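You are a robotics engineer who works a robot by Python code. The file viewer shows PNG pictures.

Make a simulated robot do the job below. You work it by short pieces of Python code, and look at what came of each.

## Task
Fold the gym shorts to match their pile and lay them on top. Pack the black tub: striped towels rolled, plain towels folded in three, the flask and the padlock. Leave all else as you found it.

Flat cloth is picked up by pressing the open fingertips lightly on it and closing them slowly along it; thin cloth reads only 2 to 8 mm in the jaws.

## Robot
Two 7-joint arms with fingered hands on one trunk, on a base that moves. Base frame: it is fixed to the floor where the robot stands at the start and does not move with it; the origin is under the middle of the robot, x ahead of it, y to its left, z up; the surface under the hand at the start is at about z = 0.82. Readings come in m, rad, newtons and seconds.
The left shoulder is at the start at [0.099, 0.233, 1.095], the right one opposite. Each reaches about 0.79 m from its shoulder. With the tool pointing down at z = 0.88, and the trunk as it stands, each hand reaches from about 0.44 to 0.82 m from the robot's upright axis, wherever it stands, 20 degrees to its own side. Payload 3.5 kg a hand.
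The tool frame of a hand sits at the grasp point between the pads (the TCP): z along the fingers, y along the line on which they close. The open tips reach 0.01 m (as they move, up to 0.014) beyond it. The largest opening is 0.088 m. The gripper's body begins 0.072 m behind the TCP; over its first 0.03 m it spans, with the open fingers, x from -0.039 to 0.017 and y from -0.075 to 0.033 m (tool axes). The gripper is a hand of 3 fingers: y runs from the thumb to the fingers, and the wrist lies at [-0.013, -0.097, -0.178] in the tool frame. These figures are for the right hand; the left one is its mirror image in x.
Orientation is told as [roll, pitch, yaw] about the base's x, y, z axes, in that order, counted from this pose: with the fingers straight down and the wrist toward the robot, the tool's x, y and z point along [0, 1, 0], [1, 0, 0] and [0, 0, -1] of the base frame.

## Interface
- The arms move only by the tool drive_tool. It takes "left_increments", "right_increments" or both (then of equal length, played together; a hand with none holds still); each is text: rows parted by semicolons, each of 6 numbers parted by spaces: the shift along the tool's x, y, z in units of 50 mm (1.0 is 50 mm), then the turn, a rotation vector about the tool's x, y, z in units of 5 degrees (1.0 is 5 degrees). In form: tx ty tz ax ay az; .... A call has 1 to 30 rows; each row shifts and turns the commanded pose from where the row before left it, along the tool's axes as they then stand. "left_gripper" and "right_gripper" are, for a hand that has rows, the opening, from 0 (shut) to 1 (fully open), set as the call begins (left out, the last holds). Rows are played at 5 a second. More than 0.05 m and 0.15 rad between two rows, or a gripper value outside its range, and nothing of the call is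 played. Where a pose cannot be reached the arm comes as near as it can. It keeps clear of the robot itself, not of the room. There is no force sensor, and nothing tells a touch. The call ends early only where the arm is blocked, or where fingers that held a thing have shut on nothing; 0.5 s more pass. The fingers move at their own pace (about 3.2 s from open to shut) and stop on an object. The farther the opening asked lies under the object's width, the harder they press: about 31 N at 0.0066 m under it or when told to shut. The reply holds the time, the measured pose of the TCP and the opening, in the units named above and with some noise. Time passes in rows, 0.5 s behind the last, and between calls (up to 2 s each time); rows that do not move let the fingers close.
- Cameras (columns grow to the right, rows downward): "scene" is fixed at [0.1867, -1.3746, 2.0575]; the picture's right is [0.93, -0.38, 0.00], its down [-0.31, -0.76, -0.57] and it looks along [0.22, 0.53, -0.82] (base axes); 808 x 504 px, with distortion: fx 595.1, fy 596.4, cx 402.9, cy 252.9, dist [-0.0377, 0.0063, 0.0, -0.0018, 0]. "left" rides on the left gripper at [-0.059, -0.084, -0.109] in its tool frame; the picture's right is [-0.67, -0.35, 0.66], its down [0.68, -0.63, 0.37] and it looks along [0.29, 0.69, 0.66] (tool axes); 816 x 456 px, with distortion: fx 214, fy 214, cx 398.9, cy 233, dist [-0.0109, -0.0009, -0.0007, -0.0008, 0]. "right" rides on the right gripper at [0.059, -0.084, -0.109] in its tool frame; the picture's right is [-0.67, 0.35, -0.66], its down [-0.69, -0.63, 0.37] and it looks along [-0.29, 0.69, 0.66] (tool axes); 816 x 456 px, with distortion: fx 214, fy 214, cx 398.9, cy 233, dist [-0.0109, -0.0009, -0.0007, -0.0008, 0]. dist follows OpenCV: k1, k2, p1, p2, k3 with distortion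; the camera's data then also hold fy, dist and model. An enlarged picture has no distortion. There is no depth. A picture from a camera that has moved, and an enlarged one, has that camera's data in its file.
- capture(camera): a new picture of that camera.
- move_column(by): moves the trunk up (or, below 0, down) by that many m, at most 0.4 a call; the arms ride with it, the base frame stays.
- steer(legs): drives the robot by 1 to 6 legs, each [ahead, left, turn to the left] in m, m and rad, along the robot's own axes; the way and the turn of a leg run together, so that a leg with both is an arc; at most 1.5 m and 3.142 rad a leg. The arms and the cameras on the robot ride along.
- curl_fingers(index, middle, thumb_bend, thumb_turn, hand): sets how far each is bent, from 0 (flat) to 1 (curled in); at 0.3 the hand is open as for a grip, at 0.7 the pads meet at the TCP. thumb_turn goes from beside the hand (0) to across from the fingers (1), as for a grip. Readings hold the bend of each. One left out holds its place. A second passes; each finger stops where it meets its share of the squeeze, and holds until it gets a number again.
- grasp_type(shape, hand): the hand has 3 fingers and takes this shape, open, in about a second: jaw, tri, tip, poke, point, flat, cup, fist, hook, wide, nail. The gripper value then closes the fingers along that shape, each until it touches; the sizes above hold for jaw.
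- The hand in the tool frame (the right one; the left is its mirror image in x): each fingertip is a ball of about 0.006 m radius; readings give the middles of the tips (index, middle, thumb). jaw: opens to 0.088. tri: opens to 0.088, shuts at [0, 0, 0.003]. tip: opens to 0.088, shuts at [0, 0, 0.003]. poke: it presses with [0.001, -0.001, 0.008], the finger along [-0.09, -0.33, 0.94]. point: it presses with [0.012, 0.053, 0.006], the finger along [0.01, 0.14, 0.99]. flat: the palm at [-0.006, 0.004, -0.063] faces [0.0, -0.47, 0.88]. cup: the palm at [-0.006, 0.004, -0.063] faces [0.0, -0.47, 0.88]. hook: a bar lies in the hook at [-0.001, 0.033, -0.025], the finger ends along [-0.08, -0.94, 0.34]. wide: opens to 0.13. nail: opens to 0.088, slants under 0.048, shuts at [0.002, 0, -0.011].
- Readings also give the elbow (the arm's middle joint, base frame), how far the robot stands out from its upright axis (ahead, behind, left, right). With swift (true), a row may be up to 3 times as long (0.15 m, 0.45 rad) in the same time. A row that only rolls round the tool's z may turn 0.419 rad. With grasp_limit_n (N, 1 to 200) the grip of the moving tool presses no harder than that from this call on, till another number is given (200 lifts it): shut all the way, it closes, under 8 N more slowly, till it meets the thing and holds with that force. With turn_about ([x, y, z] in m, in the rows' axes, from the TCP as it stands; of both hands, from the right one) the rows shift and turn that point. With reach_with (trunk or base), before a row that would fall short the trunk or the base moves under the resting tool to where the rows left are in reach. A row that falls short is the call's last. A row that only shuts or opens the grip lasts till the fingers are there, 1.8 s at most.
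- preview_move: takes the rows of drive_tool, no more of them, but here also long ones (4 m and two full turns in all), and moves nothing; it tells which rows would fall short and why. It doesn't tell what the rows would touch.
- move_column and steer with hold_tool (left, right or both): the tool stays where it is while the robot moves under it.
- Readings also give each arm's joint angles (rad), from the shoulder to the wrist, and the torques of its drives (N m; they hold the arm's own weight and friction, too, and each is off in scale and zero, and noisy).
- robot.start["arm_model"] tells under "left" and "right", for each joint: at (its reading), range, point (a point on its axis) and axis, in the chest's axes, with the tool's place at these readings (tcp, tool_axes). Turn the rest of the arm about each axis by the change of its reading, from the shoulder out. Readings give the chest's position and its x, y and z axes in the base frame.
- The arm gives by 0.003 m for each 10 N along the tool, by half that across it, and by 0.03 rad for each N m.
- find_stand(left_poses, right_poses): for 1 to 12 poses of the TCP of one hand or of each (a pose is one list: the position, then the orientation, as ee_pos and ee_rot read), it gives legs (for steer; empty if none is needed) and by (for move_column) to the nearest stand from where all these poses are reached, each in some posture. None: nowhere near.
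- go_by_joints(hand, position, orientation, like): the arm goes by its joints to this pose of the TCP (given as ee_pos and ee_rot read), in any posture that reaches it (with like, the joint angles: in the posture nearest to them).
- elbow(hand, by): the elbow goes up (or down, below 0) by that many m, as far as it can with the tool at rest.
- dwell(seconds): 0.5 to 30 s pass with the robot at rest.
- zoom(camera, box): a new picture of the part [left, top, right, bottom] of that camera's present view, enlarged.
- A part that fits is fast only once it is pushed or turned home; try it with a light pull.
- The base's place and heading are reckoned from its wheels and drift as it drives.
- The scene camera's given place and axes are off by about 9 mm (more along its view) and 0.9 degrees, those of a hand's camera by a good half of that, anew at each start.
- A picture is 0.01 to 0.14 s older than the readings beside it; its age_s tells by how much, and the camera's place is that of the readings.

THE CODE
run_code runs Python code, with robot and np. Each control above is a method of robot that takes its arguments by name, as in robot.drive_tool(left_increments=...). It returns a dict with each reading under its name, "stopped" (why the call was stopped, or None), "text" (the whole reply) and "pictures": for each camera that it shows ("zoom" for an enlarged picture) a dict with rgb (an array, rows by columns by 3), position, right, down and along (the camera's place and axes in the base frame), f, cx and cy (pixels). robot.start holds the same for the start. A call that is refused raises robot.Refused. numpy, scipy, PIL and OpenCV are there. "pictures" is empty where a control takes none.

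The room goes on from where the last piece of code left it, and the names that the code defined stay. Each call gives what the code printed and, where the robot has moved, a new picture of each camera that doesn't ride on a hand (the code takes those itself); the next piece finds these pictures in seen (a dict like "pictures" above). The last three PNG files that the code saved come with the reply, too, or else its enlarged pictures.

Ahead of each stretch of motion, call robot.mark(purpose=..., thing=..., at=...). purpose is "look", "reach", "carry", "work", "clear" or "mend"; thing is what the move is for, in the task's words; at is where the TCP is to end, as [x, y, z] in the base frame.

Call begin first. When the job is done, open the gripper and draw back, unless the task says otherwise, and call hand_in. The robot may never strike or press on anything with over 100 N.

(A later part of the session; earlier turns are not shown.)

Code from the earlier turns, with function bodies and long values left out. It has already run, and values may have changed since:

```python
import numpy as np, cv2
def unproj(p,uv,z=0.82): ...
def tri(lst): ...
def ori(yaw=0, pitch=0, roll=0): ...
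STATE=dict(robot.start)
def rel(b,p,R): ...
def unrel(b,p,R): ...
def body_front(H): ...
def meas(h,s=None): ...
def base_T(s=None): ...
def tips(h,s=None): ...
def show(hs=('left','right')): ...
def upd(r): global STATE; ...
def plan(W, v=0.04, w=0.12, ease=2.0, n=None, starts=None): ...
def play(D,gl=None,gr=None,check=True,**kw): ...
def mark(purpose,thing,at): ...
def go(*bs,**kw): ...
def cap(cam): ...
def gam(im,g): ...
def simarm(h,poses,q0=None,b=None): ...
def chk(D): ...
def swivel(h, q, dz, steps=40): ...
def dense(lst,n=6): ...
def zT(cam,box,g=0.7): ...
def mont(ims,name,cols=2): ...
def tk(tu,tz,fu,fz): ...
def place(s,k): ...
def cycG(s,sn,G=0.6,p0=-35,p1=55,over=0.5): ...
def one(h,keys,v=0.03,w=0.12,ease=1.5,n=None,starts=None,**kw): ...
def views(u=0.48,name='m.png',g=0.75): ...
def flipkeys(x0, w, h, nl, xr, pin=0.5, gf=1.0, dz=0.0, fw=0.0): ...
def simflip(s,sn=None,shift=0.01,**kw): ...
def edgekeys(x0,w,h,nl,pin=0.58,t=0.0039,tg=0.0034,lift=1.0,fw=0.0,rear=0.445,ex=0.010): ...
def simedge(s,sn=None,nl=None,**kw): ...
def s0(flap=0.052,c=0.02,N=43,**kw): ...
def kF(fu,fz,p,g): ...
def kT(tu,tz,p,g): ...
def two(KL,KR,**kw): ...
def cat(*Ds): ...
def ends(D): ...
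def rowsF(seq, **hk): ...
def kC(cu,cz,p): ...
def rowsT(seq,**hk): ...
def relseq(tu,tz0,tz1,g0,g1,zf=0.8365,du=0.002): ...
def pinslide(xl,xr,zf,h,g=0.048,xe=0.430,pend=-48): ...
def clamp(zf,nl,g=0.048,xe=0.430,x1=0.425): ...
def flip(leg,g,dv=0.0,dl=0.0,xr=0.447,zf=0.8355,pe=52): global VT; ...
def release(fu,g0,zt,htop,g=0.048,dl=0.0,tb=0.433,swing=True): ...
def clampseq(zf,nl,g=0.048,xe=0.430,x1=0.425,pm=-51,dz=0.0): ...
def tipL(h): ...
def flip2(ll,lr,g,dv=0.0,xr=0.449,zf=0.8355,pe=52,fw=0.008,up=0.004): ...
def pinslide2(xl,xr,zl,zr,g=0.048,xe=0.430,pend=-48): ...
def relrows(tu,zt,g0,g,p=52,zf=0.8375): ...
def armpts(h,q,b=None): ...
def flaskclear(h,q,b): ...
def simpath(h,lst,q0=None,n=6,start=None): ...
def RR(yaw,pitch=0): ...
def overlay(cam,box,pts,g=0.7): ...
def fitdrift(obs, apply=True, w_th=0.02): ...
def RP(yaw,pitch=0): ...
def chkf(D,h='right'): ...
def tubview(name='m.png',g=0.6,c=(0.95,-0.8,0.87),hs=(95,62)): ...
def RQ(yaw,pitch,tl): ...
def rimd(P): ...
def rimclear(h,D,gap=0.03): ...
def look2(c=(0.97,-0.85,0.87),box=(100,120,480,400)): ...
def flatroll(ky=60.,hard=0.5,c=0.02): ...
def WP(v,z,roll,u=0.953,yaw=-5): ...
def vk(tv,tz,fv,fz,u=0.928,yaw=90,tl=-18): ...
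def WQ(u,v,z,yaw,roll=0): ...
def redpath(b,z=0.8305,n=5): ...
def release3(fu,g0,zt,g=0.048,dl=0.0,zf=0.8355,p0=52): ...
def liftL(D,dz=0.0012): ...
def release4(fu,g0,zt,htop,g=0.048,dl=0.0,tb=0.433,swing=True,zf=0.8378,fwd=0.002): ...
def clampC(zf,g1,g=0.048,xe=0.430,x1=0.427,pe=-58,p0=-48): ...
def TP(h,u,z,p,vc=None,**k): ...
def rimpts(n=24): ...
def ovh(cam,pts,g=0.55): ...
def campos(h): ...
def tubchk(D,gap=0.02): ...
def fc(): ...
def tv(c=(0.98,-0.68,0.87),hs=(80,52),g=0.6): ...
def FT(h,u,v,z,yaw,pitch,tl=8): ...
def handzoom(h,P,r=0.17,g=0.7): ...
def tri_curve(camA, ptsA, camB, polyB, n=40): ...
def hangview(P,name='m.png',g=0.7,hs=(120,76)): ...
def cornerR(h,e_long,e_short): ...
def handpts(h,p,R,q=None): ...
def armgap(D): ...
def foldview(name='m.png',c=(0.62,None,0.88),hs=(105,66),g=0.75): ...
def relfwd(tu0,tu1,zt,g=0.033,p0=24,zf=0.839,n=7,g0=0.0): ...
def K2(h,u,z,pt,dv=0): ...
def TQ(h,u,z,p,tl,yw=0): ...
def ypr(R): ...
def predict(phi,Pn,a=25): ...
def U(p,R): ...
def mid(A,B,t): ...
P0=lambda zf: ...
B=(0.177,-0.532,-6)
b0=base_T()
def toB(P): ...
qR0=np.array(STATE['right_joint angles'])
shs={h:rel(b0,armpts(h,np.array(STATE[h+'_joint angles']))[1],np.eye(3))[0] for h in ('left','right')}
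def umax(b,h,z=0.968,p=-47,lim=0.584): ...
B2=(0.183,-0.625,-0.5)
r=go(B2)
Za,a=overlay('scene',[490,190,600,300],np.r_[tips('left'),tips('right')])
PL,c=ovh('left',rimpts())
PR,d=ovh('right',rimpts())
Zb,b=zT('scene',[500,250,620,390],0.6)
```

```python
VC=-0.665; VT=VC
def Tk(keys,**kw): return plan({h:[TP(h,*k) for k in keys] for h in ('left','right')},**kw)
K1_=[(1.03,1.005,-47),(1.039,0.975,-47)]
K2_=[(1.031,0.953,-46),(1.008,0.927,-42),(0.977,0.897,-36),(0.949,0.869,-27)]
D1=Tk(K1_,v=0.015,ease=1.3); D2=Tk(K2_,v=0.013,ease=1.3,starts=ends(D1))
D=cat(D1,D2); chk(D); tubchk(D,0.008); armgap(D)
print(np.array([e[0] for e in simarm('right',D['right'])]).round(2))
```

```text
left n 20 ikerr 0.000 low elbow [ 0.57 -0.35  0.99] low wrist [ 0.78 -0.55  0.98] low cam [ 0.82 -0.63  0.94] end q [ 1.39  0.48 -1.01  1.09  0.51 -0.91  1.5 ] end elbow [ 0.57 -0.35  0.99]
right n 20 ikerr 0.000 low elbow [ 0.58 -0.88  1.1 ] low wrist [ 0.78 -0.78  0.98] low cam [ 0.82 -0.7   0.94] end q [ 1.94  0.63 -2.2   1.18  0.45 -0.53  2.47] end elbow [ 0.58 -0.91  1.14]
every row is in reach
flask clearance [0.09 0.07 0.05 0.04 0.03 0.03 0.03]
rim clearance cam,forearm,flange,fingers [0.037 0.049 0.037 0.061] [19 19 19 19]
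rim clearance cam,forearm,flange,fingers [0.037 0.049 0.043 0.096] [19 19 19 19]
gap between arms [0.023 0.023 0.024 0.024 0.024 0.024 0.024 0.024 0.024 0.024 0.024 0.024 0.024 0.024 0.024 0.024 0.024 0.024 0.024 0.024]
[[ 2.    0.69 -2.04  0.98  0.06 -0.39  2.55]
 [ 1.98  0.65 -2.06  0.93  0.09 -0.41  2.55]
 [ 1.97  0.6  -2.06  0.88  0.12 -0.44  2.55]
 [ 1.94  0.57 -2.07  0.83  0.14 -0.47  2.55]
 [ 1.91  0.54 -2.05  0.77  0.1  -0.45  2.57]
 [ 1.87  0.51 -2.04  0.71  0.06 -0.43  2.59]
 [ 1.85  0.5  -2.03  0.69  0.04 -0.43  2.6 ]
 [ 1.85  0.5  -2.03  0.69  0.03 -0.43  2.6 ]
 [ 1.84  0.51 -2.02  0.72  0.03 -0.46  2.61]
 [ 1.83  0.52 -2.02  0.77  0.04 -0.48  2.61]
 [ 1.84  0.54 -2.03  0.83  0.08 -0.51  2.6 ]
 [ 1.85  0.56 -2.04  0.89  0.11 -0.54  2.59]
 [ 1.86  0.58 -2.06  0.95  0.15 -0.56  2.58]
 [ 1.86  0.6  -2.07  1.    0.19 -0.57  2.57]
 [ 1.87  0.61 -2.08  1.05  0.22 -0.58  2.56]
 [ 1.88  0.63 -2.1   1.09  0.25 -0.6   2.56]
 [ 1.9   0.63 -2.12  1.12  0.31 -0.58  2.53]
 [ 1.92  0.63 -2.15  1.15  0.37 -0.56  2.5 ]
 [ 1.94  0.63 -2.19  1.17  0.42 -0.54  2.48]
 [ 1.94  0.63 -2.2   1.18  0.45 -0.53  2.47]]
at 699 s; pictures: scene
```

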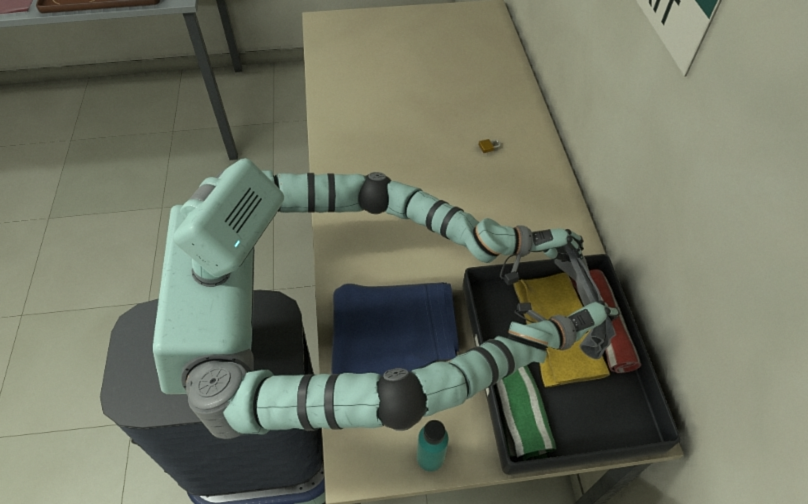

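```python
D1=Tk([(1.028,1.003,-47),(1.036,0.968,-47)],v=0.015,ease=1.3)
mark('carry','grey plain towel',TP('right',0.949,0.869,-27)[0])
play(D1); show(); fc()
Zb,b=zT('scene',[510,255,630,385],0.6)
mont([b,gam(cap('left')['rgb'],0.6),gam(cap('right')['rgb'],0.6)],'m.png')
```

```text
left [ 1.0347 -0.5883  0.97  ] ypr [  0.  -46.9 -10.1] gap 0.0023  err(mm) [ 0.9  0.7 -0. ] q [ 1.58  0.32 -0.98  0.58 -0.04 -0.48  1.65] elbow [ 0.58 -0.42  1.04]
right [ 1.0337 -0.7397  0.9699] ypr [ -0. -47.  10.] gap 0.0012  err(mm) [-0.1  1.3 -0.1] q [ 1.83  0.53 -1.94  0.76  0.04 -0.48  2.52] elbow [ 0.58 -0.88  1.11]
base [ 0.181 -0.622 -0.495] t 700.5 stopped None
flask clearance now 0.043
tile 507 816
at 701 s; pictures: scene, m.png
```

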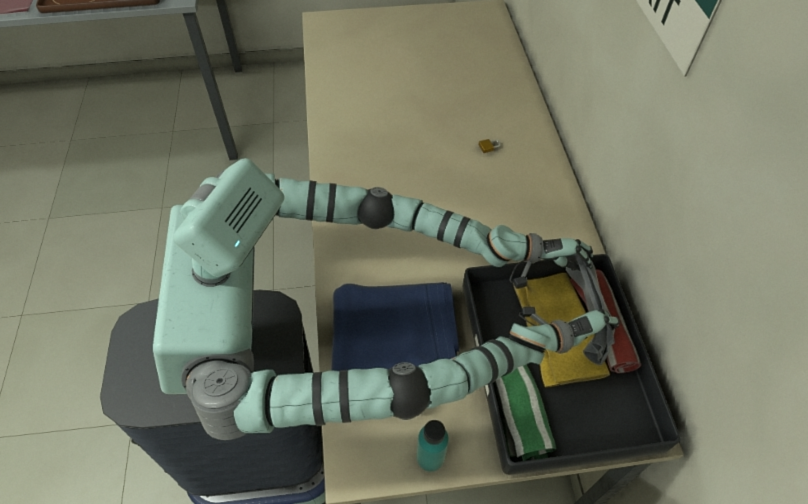

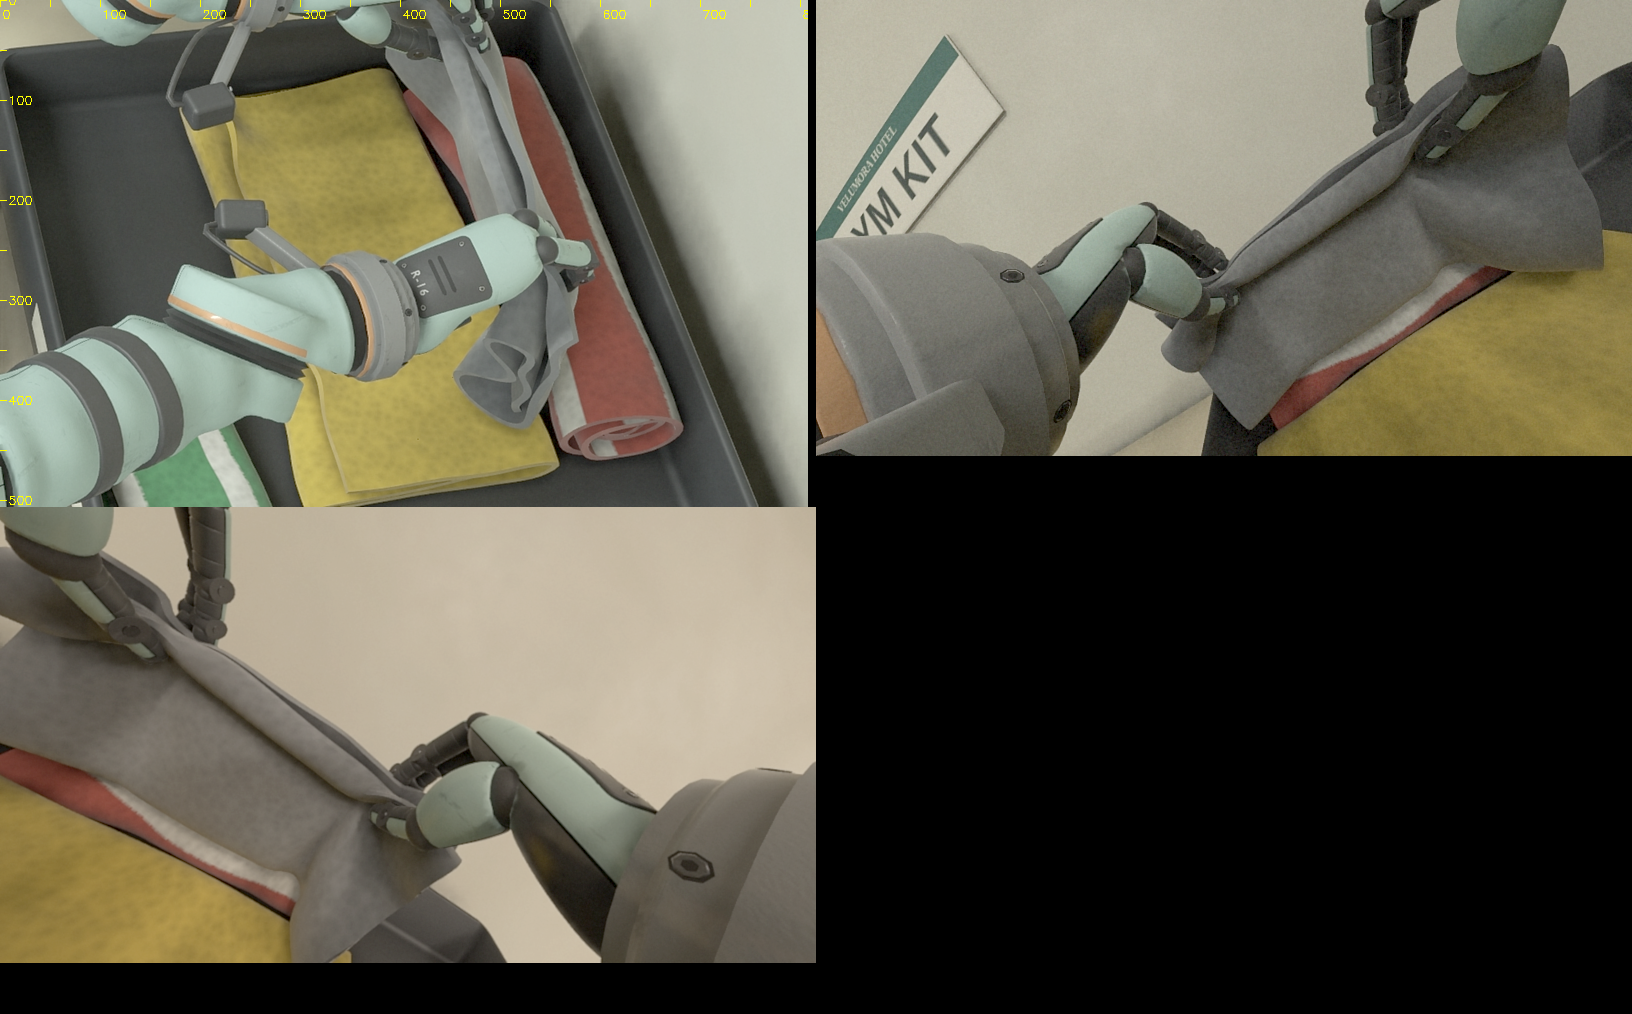

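```python
VC=-0.668; VT=VC
D2=Tk([(1.022,0.949,-45),(0.998,0.924,-41),(0.978,0.902,-37)],v=0.012,ease=1.3); chkf(D2)
play(D2); show(); fc()
Zb,b=zT('scene',[505,260,625,390],0.6)
mont([b,gam(cap('left')['rgb'],0.6),gam(cap('right')['rgb'],0.6)],'m.png')
```

```text
flask clearance [0.04 0.03 0.02]
left [ 0.9758 -0.5917  0.9047] ypr [  0.1 -37.1  -9.9] gap 0.002  err(mm) [-0.4  0.3  0.3] q [ 1.41  0.45 -0.99  1.02  0.25 -0.81  1.59] elbow [ 0.57 -0.36  1.  ]
right [ 0.9754 -0.7431  0.9046] ypr [  0.1 -37.    9.9] gap 0.0006  err(mm) [-0.8  0.9  0.2] q [ 1.85  0.67 -2.    1.13  0.25 -0.63  2.48] elbow [ 0.57 -0.92  1.12]
base [ 0.181 -0.622 -0.495] t 702.9 stopped None
flask clearance now 0.025
tile 507 816
at 703 s; pictures: scene, m.png
```

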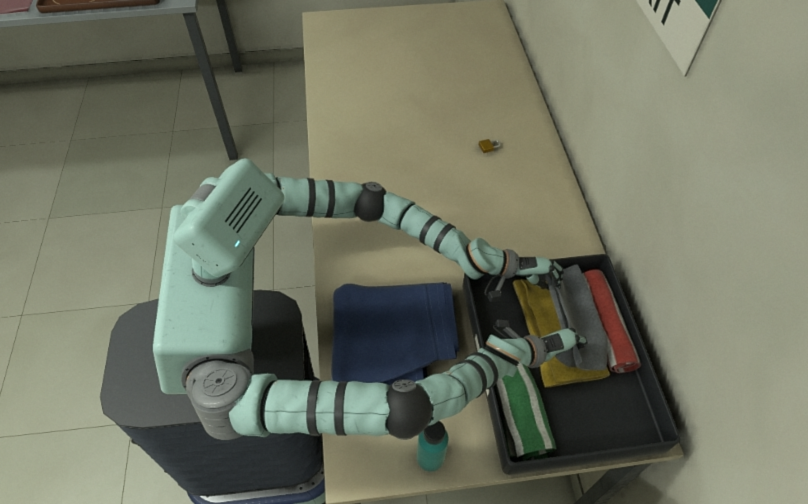

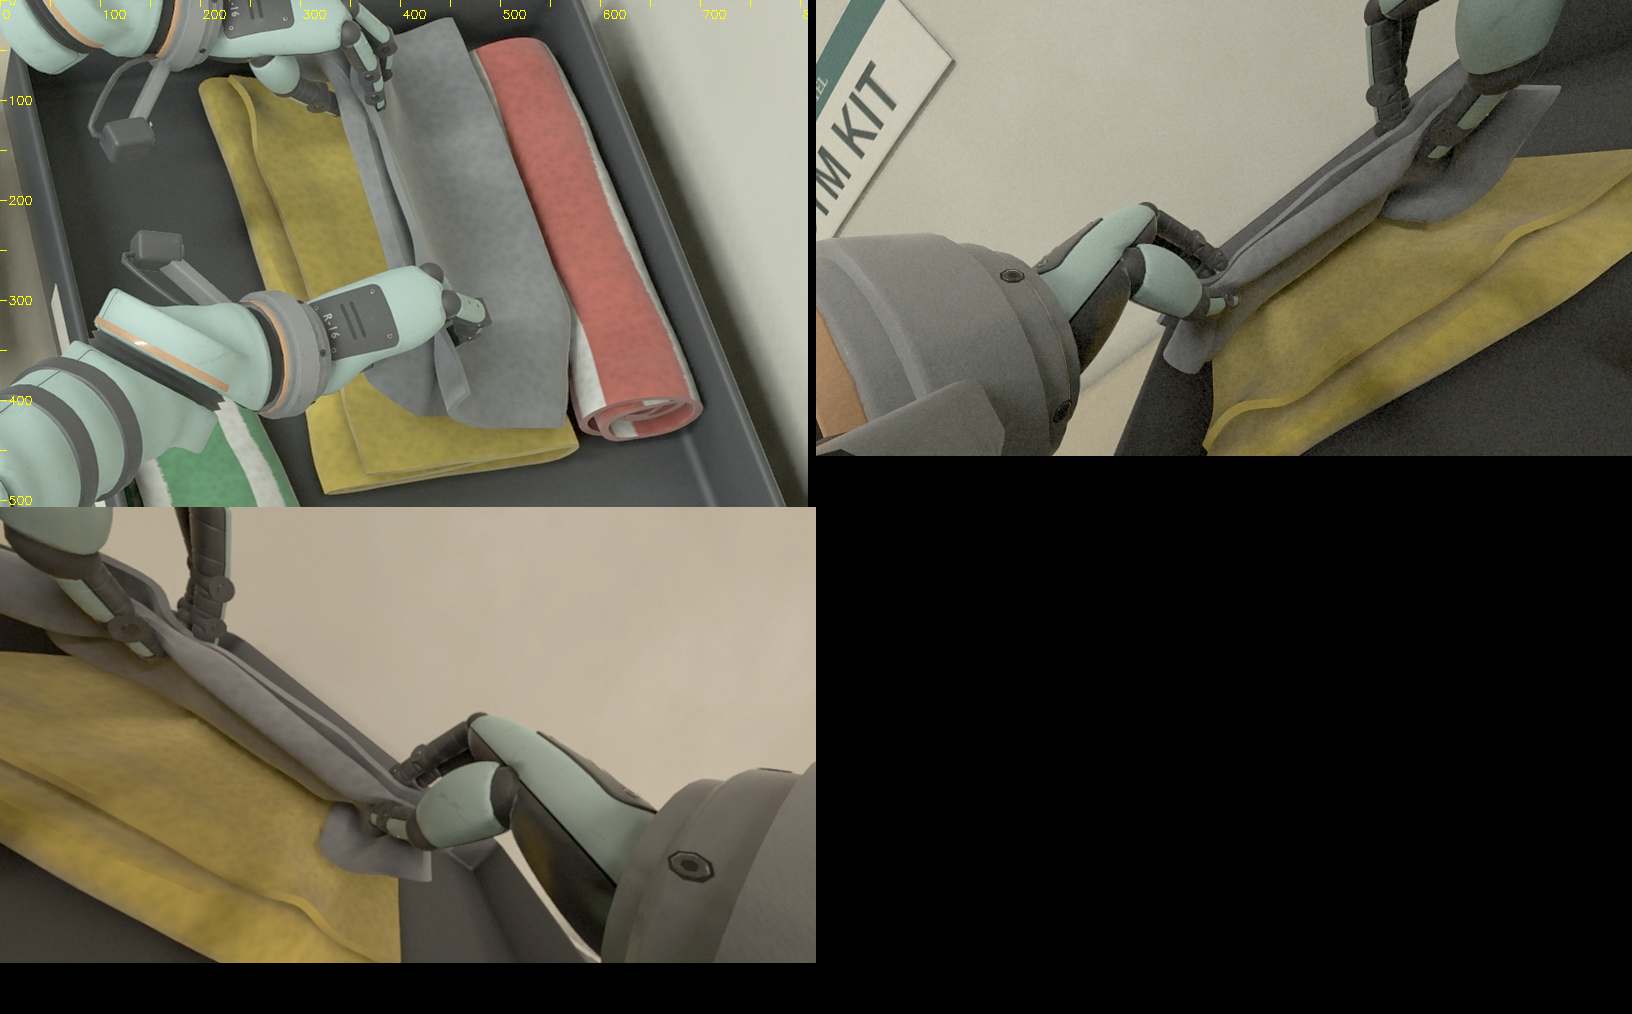

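```python
Z1,a=zT('left',[520,70,770,240],0.55); Z2,b=zT('right',[270,260,470,400],0.55); Z3,c=zT('scene',[550,335,622,385],0.6); Z4,d=zT('scene',[535,250,607,300],0.6)
mont([a,b,c,d],'m.png')
```

```text
tile 507 816
at 703 s; pictures: m.png
```

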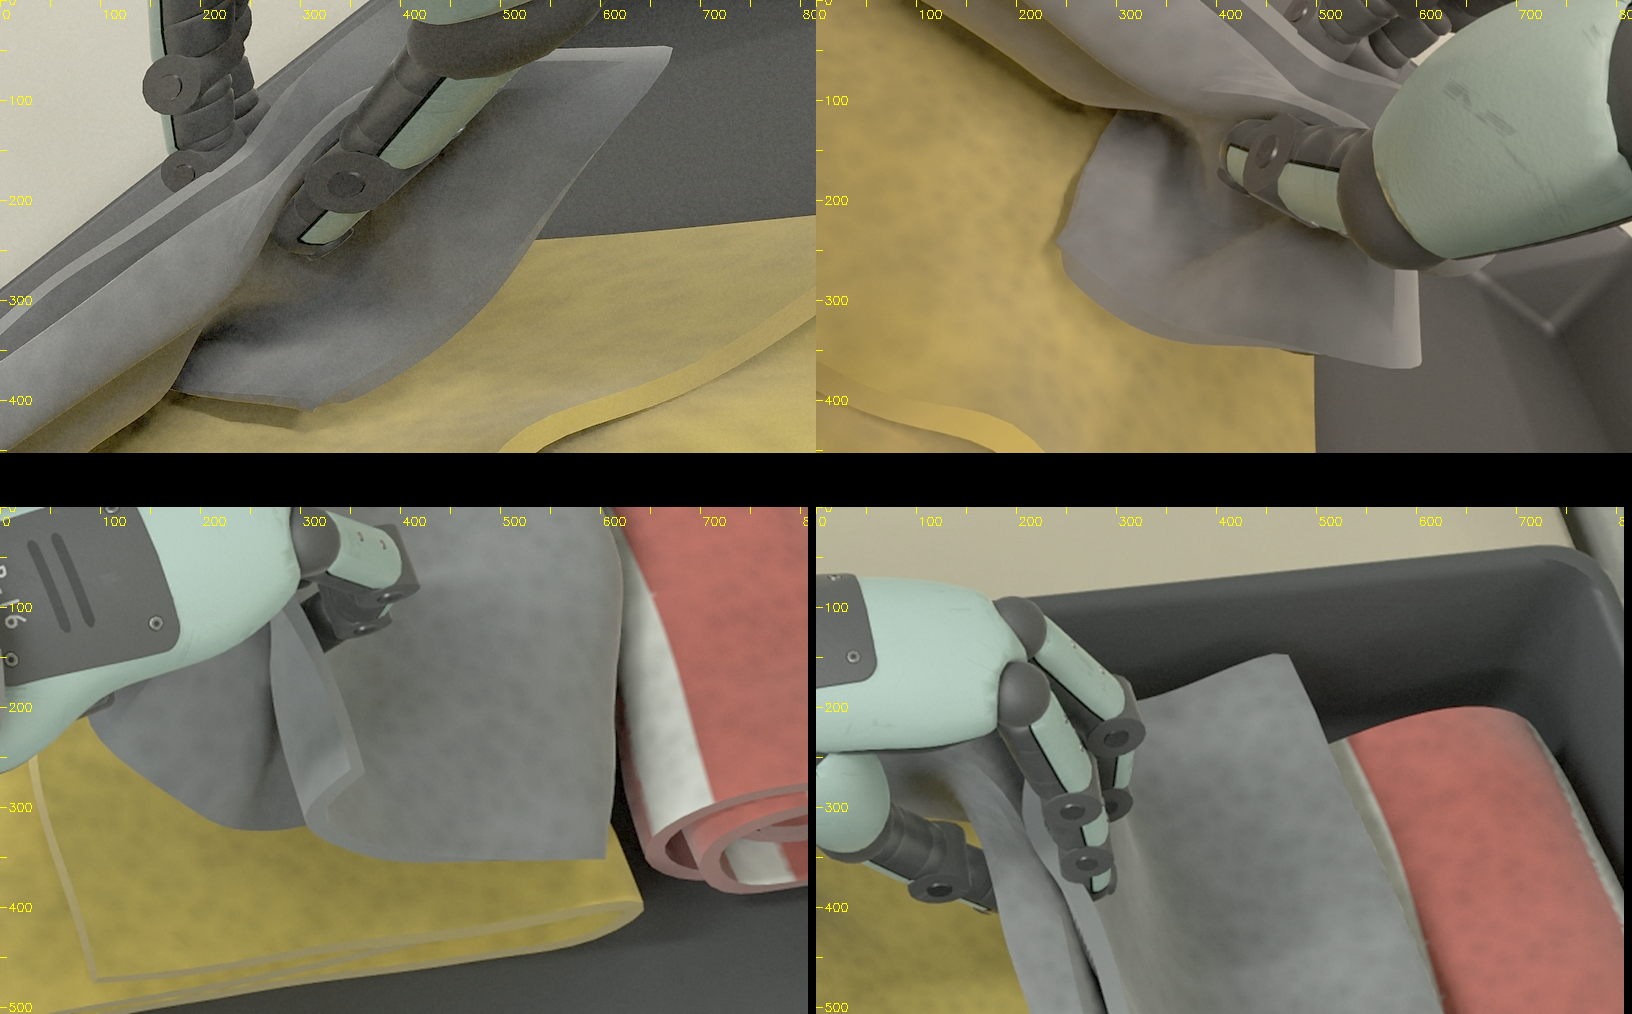

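```python
print(tri([(Z1,(315,408)),(Z2,(240,243))]))
print(tri([(Z1,(668,50)),(Z2,(602,366))]))
A=tri_curve(Z1,[(175,390),(250,400),(380,385),(450,335),(530,240),(600,150)],Z2,[(305,110),(265,170),(240,243),(270,305),(350,342),(450,350),(602,366)])
print(unproj(Z3,[(605,352),(400,352),(230,322),(90,215),(640,400),(95,475)],0.855).round(3))
print(unproj(Z4,[(465,150),(320,195),(510,235)],0.865).round(3))
```

```text
(array([ 0.9694, -0.7234,  0.8522]), [0.0003, 0.0003])
(array([ 0.9395, -0.7777,  0.8946]), [0.0006, 0.0006])
(175, 390) [ 1.02  -0.723  0.849] [294. 127.] miss 0.0000
(250, 400) [ 0.986 -0.722  0.853] [259. 189.] miss 0.0001
(380, 385) [ 1.076 -0.819  0.763] [399. 346.] miss 0.0000
(450, 335) [ 0.953 -0.742  0.861] [321. 329.] miss 0.0000
(530, 240) [ 0.943 -0.752  0.876] [412. 347.] miss 0.0000
(600, 150) [ 0.932 -0.755  0.891] [477. 353.] miss 0.0000
[[ 1.054 -0.785  0.855]
 [ 1.01  -0.779  0.855]
 [ 0.975 -0.768  0.855]
 [ 0.951 -0.739  0.855]
 [ 1.058 -0.796  0.855]
 [ 0.935 -0.799  0.855]]
[[ 1.068 -0.511  0.865]
 [ 1.029 -0.52   0.865]
 [ 1.072 -0.536  0.865]]
at 703 s; pictures: none, as the robot has not moved
```

```python
W={h:[TP(h,0.995,0.94,-42,vc=-0.670),TP(h,1.022,0.985,-46,vc=-0.682),TP(h,1.04,0.985,-47,vc=-0.706)] for h in ('left','right')}
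D=plan(W,v=0.018,ease=1.3); chk(D); chkf(D)
mark('mend','grey plain towel',W['right'][-1][0])
play(D); show(); fc()
Zb,b=zT('scene',[520,280,640,400],0.6)
PL=cap('left'); PR=cap('right')
mont([b,gam(PL['rgb'],0.6),gam(PR['rgb'],0.6)],'m.png')
```

```text
left n 9 ikerr 0.007 low elbow [ 0.57 -0.37  1.  ] low wrist [ 0.8  -0.55  0.99] low cam [ 0.84 -0.63  0.95] end q [ 1.72  0.05 -0.29  0.13 -0.69 -0.27  1.51] end elbow [ 0.57 -0.49  1.07]
right n 9 ikerr 0.000 low elbow [ 0.58 -0.91  1.11] low wrist [ 0.8  -0.79  0.99] low cam [ 0.84 -0.7   0.95] end q [ 1.82  0.61 -1.9   0.74 -0.08 -0.37  2.54] end elbow [ 0.58 -0.91  1.11]
left hand would fall short: row 9 (row 9: the arm is stretched; short by 0.007 m and 0.0 rad; the last pose is in reach with the trunk moved by -0.1 m; with reach_with the robot looks for a place from which the rows are in reach)
flask clearance [0.02 0.04 0.05]
Traceback (most recent call last):
  File "code321", line 4, in <module>
    play(D); show(); fc()
    ~~~~^^^
  File "code16", line 53, in play
    if 'fall short' in t: raise RuntimeError(t)
                          ^^^^^^^^^^^^^^^^^^^^^
RuntimeError: left hand would fall short: row 9 (row 9: the arm is stretched; short by 0.007 m and 0.0 rad; the last pose is in reach with the trunk moved by -0.1 m; with reach_with the robot looks for a place from which the rows are in reach)
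left fingertips at the last pose, as now bent (base frame): [[0.839, -0.924, 0.99], [0.844, -0.911, 0.988], [0.828, -0.914, 0.975]]
right fingertips at the last pose, as now bent (base frame): [[0.799, -1.058, 0.99], [0.797, -1.072, 0.988], [0.785, -1.059, 0.976]]
at 703 s; pictures: scene
```

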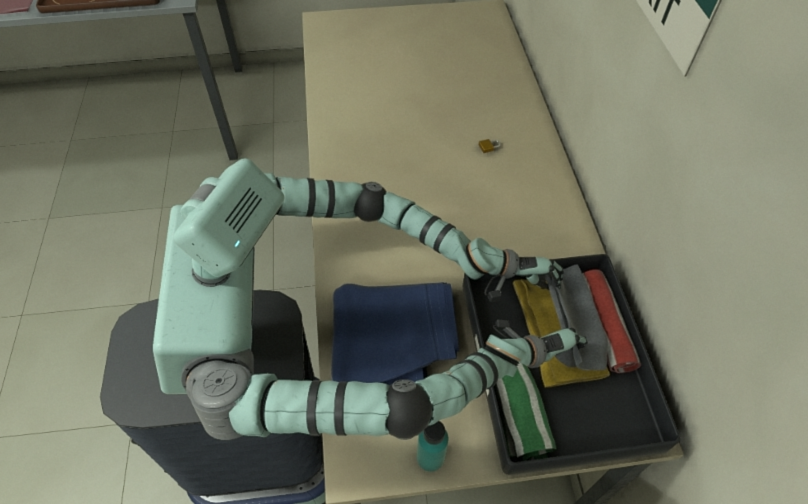

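```python
def SK(ur,z,p,vr,sk,tl=10):
    # right clamp at (ur,vr); the pair turned by sk degrees about it
    a=np.radians(sk); out={}
    for h in ('left','right'):
        c=np.array([ur,vr,z])+(0.152*np.array([-np.sin(a),np.cos(a),0]) if h=='left' else 0)
        R=ori(sk*0.6,p,tl if h=='right' else -tl); out[h]=(c-R[:,2]*0.003,R)
    return out
def SKp(keys,**kw):
    S=[SK(*k) for k in keys]; return plan({h:[s[h] for s in S] for h in ('left','right')},**kw)
D=SKp([(0.997,0.94,-42,-0.746,1),(1.026,0.985,-46,-0.757,4),(1.044,0.986,-47,-0.781,8)],v=0.018,ease=1.3); chk(D); chkf(D); armgap(D)
Dn=SKp([(1.043,0.968,-47,-0.779,8),(1.005,0.953,-44,-0.762,5),(0.97,0.928,-39,-0.752,2),(0.948,0.895,-33,-0.748,0),(0.938,0.869,-27,-0.747,0)],v=0.013,starts=ends(D)); chk(cat(D,Dn)); tubchk(cat(D,Dn))
```

```text
left n 9 ikerr 0.000 low elbow [ 0.57 -0.37  1.  ] low wrist [ 0.8  -0.55  0.99] low cam [ 0.84 -0.63  0.95] end q [ 1.65  0.19 -0.98  0.51 -0.02 -0.66  1.72] end elbow [ 0.58 -0.46  1.05]
right n 9 ikerr 0.000 low elbow [ 0.58 -0.91  1.09] low wrist [ 0.8  -0.79  0.99] low cam [ 0.84 -0.71  0.95] end q [ 1.74  0.61 -1.7   0.64 -0.43 -0.2   2.6 ] end elbow [ 0.58 -0.91  1.09]
every row is in reach
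flask clearance [0.02 0.04 0.04]
gap between arms [0.024 0.024 0.025 0.025 0.025 0.025 0.025 0.025 0.025]
left n 25 ikerr 0.000 low elbow [ 0.57 -0.35  0.98] low wrist [ 0.77 -0.55  0.98] low cam [ 0.81 -0.63  0.94] end q [ 1.36  0.47 -0.97  1.14  0.49 -0.97  1.5 ] end elbow [ 0.57 -0.35  0.98]
right n 25 ikerr 0.000 low elbow [ 0.58 -0.91  1.08] low wrist [ 0.77 -0.79  0.98] low cam [ 0.81 -0.71  0.94] end q [ 1.9   0.71 -2.08  1.26  0.45 -0.59  2.37] end elbow [ 0.57 -0.93  1.14]
every row is in reach
flask clearance [0.02 0.04 0.04 0.02 0.02 0.03 0.03 0.02 0.02]
rim clearance cam,forearm,flange,fingers [0.033 0.05  0.039 0.066] [24 24 24 24]
rim clearance cam,forearm,flange,fingers [0.033 0.05  0.04  0.086] [24 24 24 24]
at 703 s; pictures: scene
```

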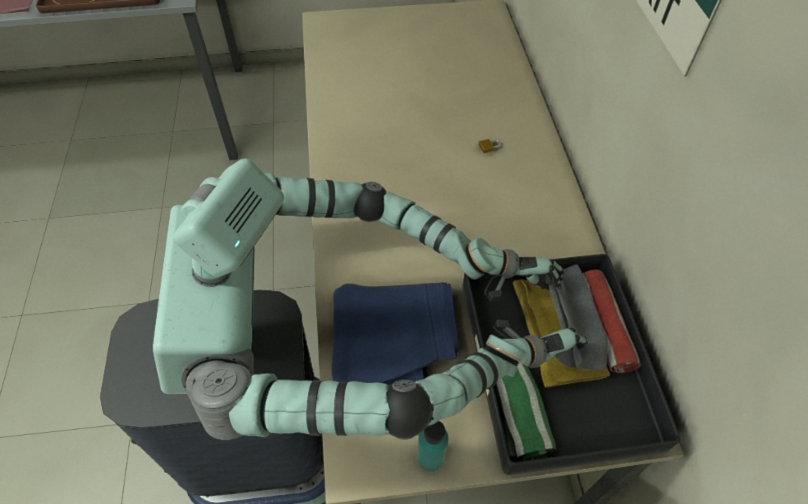

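```python
def SK(ur,z,p,vr,sk,tl=10):
    a=np.radians(sk); out={}
    for h in ('left','right'):
        c=np.array([ur,vr,z])+(0.152*np.array([-np.sin(a),np.cos(a),0]) if h=='left' else 0)
        R=ori(sk*(0.6 if h=='left' else 0.25),p,tl if h=='right' else -tl); out[h]=(c-R[:,2]*0.003,R)
    return out
D=SKp([(0.997,0.94,-42,-0.746,1),(1.026,0.985,-46,-0.757,4),(1.044,0.986,-47,-0.781,8)],v=0.018,ease=1.3); chk(D); chkf(D)
mark('mend','grey plain towel',D['right'][-1][0])
play(D); show(); fc()
Zb,b=zT('scene',[520,280,640,400],0.6)
PL=cap('left'); PR=cap('right')
mont([b,gam(PL['rgb'],0.6),gam(PR['rgb'],0.6)],'m.png')
```

```text
left n 9 ikerr 0.000 low elbow [ 0.57 -0.37  1.  ] low wrist [ 0.8  -0.55  0.99] low cam [ 0.84 -0.63  0.95] end q [ 1.65  0.19 -0.98  0.51 -0.02 -0.66  1.72] end elbow [ 0.58 -0.46  1.05]
right n 9 ikerr 0.000 low elbow [ 0.58 -0.9   1.1 ] low wrist [ 0.8  -0.79  0.99] low cam [ 0.84 -0.7   0.95] end q [ 1.79  0.6  -1.83  0.67 -0.22 -0.29  2.57] end elbow [ 0.58 -0.9   1.1 ]
every row is in reach
flask clearance [0.02 0.04 0.05]
left [ 1.0216 -0.6307  0.988 ] ypr [  5.1 -46.7 -10.3] gap 0.002  err(mm) [ 1.  -0.5 -0. ] q [ 1.63  0.2  -0.94  0.55 -0.02 -0.68  1.69] elbow [ 0.57 -0.46  1.05]
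right [ 1.0425 -0.7811  0.9883] ypr [  2.  -46.9   9.8] gap 0.0009  err(mm) [0.6 0.5 0.3] q [ 1.79  0.61 -1.82  0.7  -0.16 -0.31  2.51] elbow [ 0.58 -0.91  1.1 ]
base [ 0.181 -0.622 -0.489] t 705.2 stopped None
flask clearance now 0.038
tile 507 816
at 705 s; pictures: scene, m.png
```

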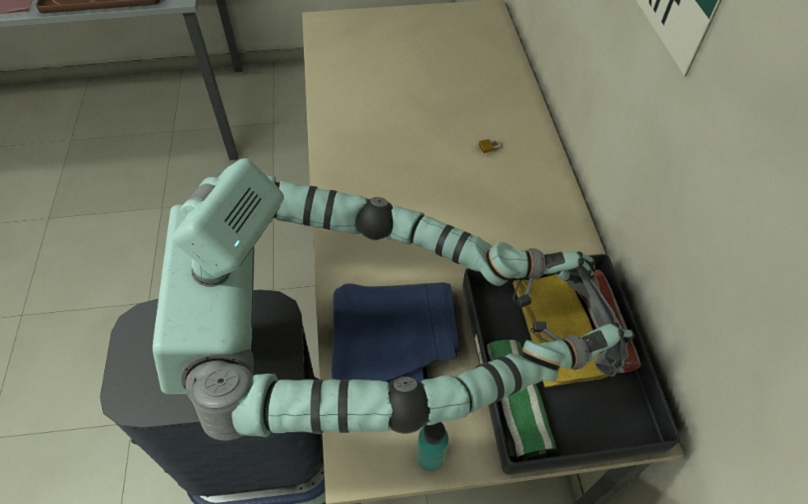

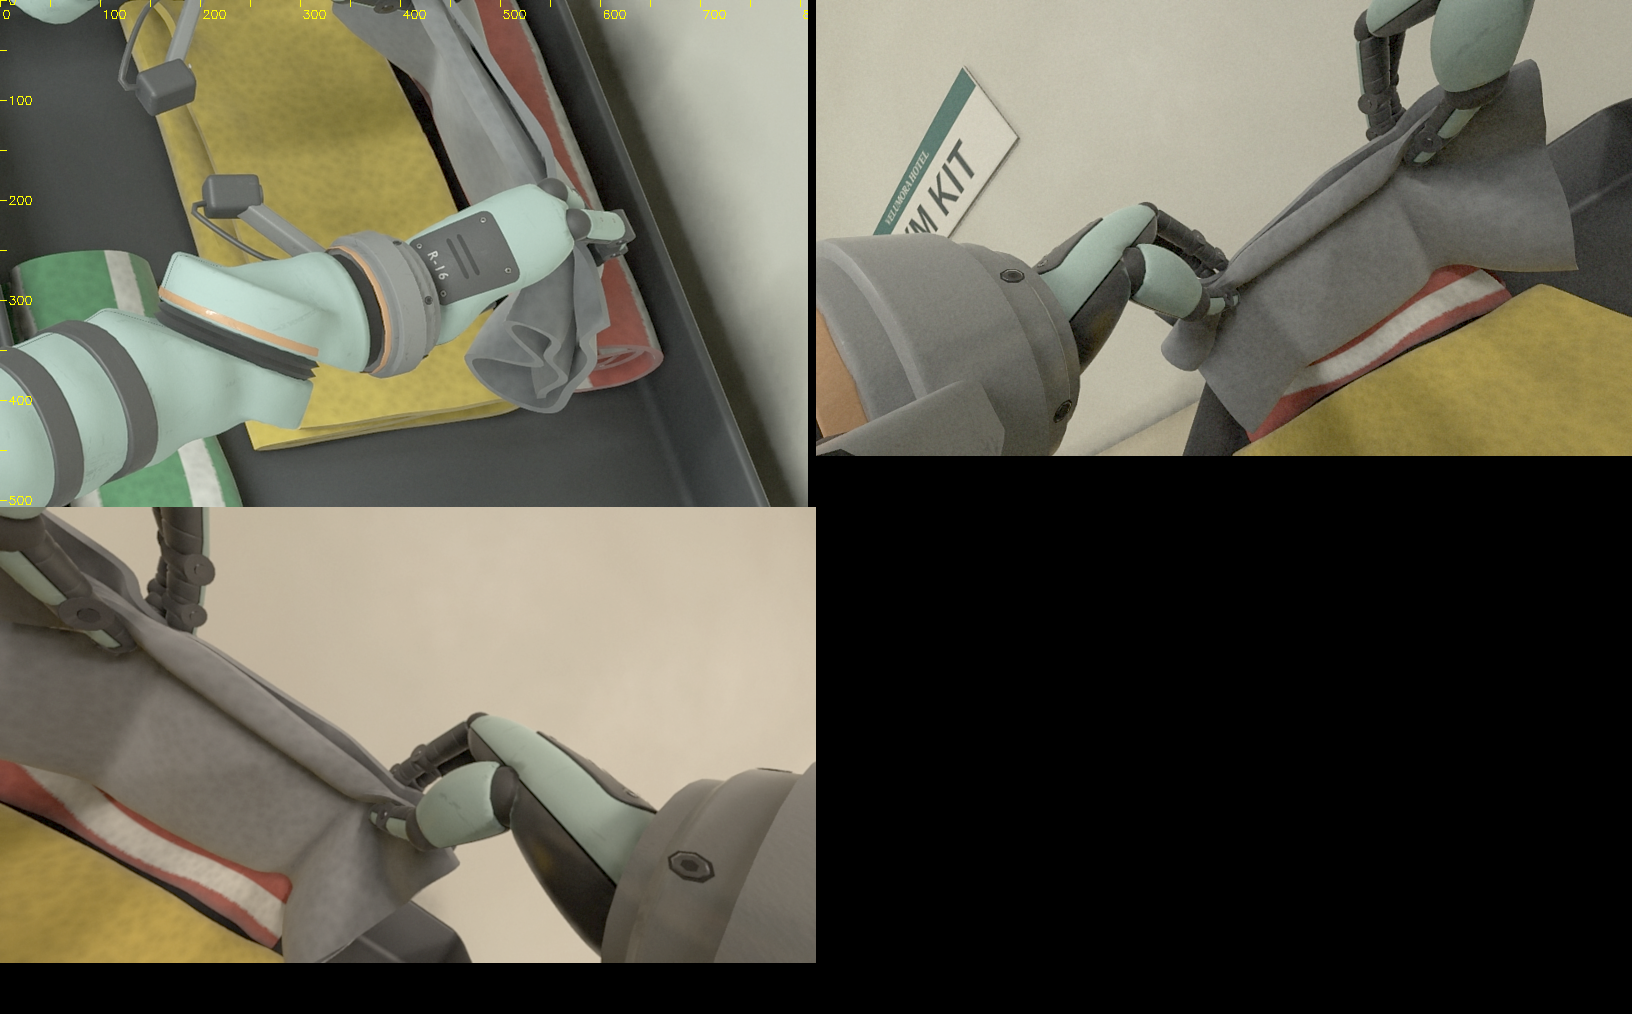

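```python
Zb,b=zT('scene',[575,330,647,385],0.6); Z1,a=zT('left',[560,40,816,300],0.55); PR=cap('right')
mont([b,a,gam(PR['rgb'],0.55)],'m.png'); print(a.shape)
```

```text
tile 507 816
(453, 816, 3)
at 707 s; pictures: m.png
```

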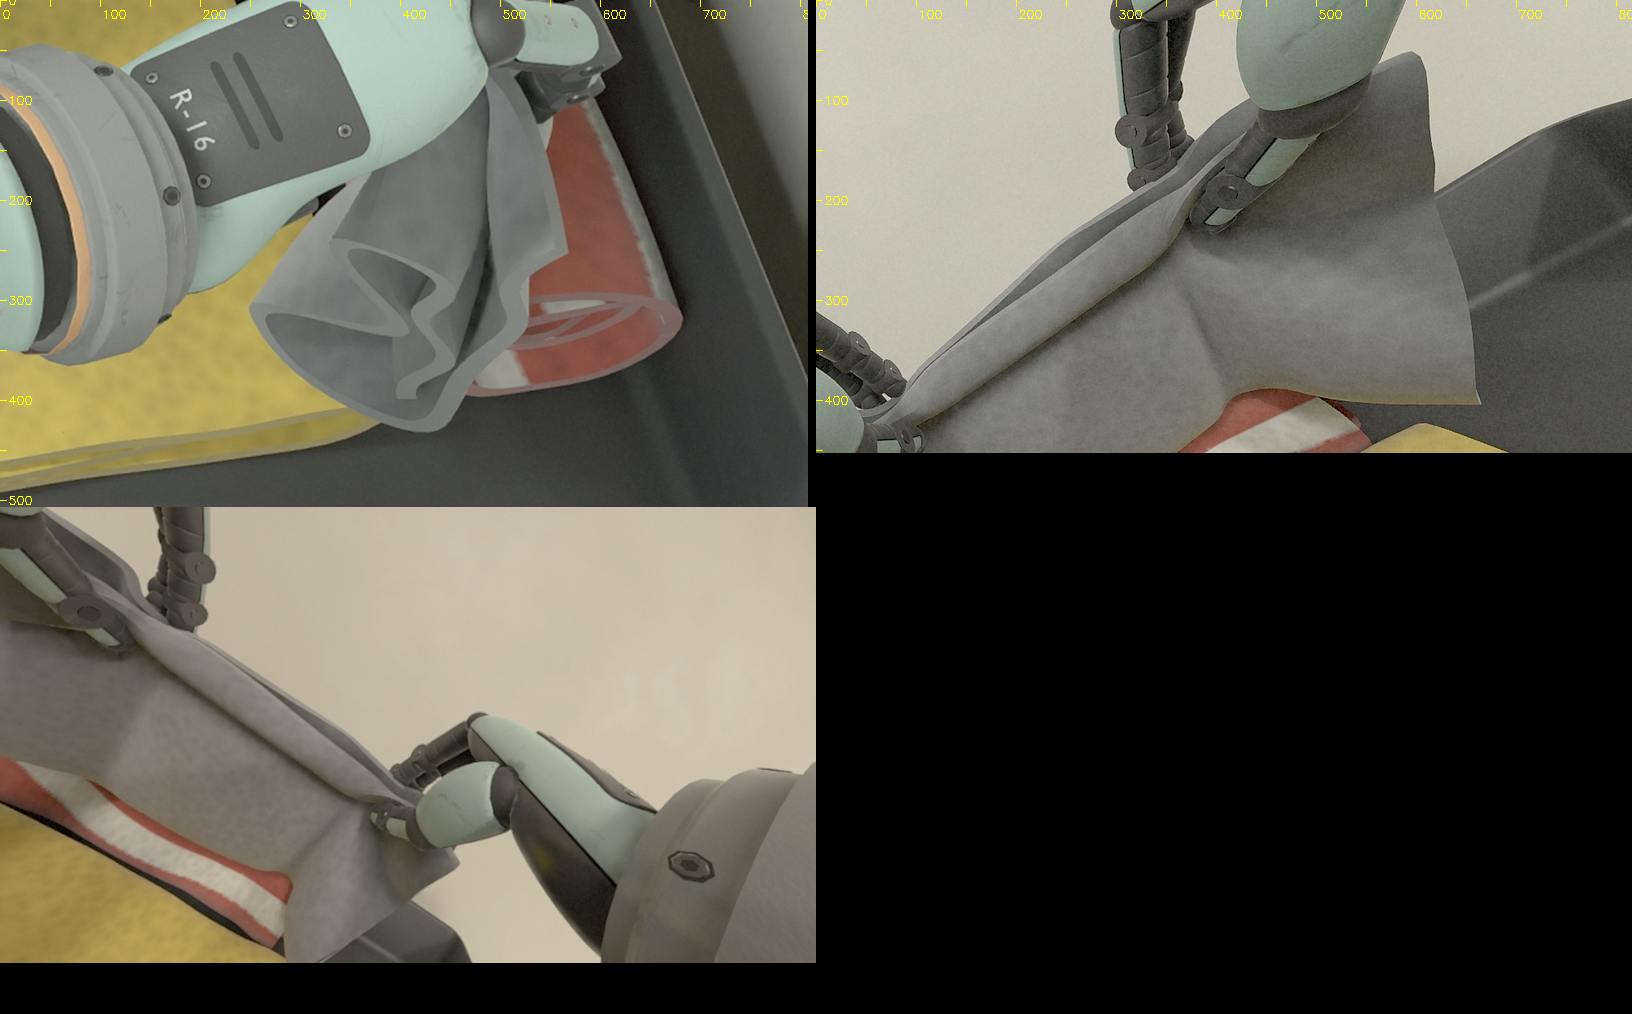

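```python
E=tri_curve(Zb,[(335,245),(370,295),(402,330),(330,312),(255,310),(285,365),(340,405),(390,425),(430,430)],Z1,[(596,52),(610,75),(613,130),(619,200),(640,255),(653,310),(659,350),(663,402),(600,402),(500,392)])
c=meas('right')[0]; print(((E-c)*1000).round(0))
```

```text
(335, 245) [ 0.999 -0.812  0.991] [596.  52.] miss 0.0023
(370, 295) [ 1.007 -0.821  0.984] [604.  65.] miss 0.0000
(402, 330) [ 1.014 -0.827  0.978] [610.  79.] miss 0.0000
(330, 312) [ 1.01  -0.811  0.953] [617. 180.] miss 0.0000
(255, 310) [ 1.005 -0.797  0.926] [647. 283.] miss 0.0000
(285, 365) [ 1.017 -0.802  0.903] [656. 329.] miss 0.0000
(340, 405) [ 1.027 -0.813  0.902] [653. 309.] miss 0.0000
(390, 425) [ 1.033 -0.823  0.911] [644. 271.] miss 0.0001
(430, 430) [ 1.037 -0.829  0.923] [631. 232.] miss 0.0000
[[-43. -31.   2.]
 [-36. -40.  -4.]
 [-29. -46. -10.]
 [-32. -30. -35.]
 [-37. -16. -63.]
 [-25. -21. -85.]
 [-15. -32. -86.]
 [ -9. -41. -77.]
 [ -6. -48. -65.]]
at 707 s; pictures: none, as the robot has not moved
```

```python
D=SKp([(1.043,0.963,-47,-0.781,8),(1.018,0.952,-45,-0.760,5),(0.98,0.933,-40,-0.749,2)],v=0.012,ease=1.3); chk(D); chkf(D)
mark('mend','grey plain towel',D['right'][-1][0])
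play(D); show(); fc()
Zb,b=zT('scene',[505,260,625,390],0.6); Z3,c=zT('scene',[555,335,627,390],0.6)
PL=cap('left'); PR=cap('right')
mont([b,c,gam(PL['rgb'],0.6),gam(PR['rgb'],0.6)],'m.png')
```

```text
left n 10 ikerr 0.000 low elbow [ 0.57 -0.37  1.  ] low wrist [ 0.79 -0.56  1.01] low cam [ 0.83 -0.64  0.97] end q [ 1.41  0.43 -0.92  1.06  0.2  -0.87  1.58] end elbow [ 0.57 -0.37  1.  ]
right n 10 ikerr 0.000 low elbow [ 0.58 -0.9   1.08] low wrist [ 0.79 -0.79  1.01] low cam [ 0.84 -0.71  0.97] end q [ 1.84  0.72 -1.92  1.15  0.2  -0.63  2.42] end elbow [ 0.57 -0.94  1.12]
every row is in reach
flask clearance [0.03 0.02 0.03 0.03]
left [ 0.9721 -0.5963  0.9352] ypr [  1.2 -40.2  -9.9] gap 0.002  err(mm) [-0.7  0.3 -0.1] q [ 1.42  0.46 -0.95  1.09  0.22 -0.9   1.61] elbow [ 0.57 -0.36  1.  ]
right [ 0.9774 -0.7485  0.9357] ypr [  0.4 -40.   10.3] gap 0.0006  err(mm) [-0.7  1.1  0.4] q [ 1.83  0.74 -1.87  1.18  0.22 -0.65  2.38] elbow [ 0.57 -0.94  1.12]
base [ 0.181 -0.622 -0.495] t 709.2 stopped None
flask clearance now 0.029
tile 507 816
at 709 s; pictures: scene, m.png
```

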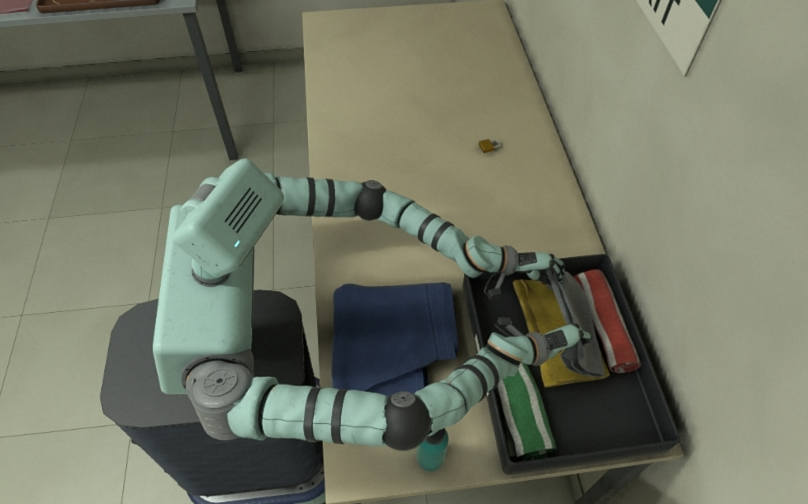

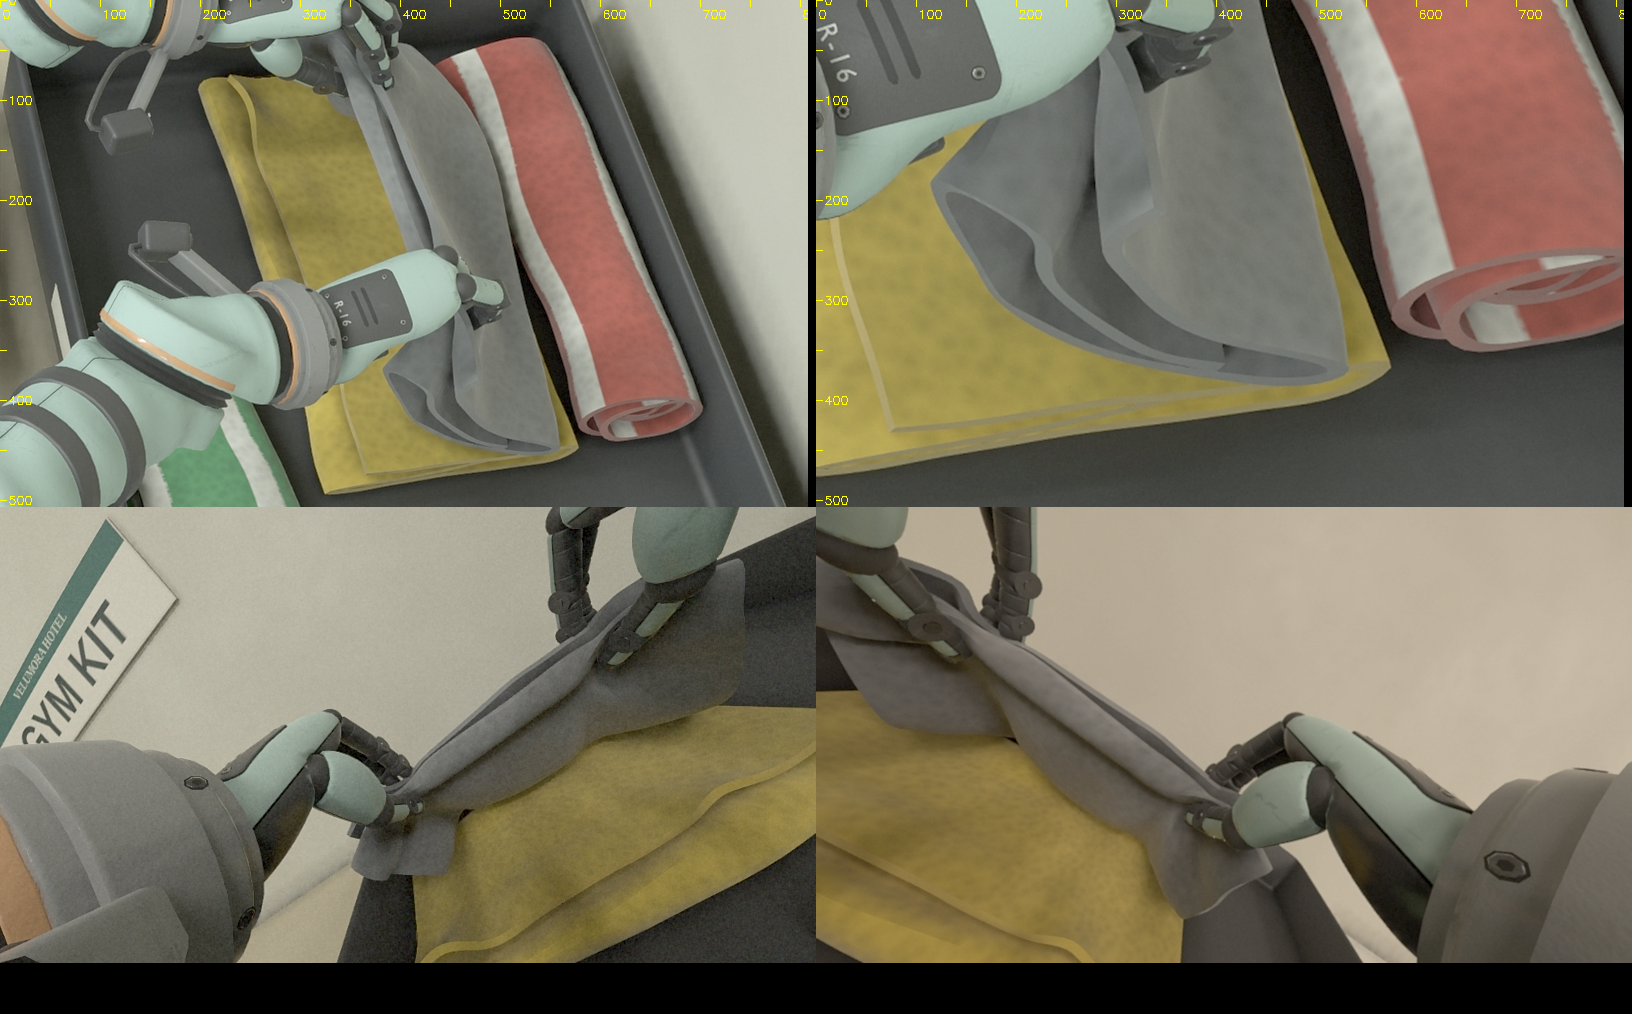

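```python
Z1,a=zT('left',[320,270,520,400],0.55); Z2,b=zT('right',[0,40,300,260],0.55); Z4,d=zT('scene',[535,252,607,302],0.6)
mont([a,b,d],'m.png')
```

```text
tile 507 816
at 710 s; pictures: m.png
```

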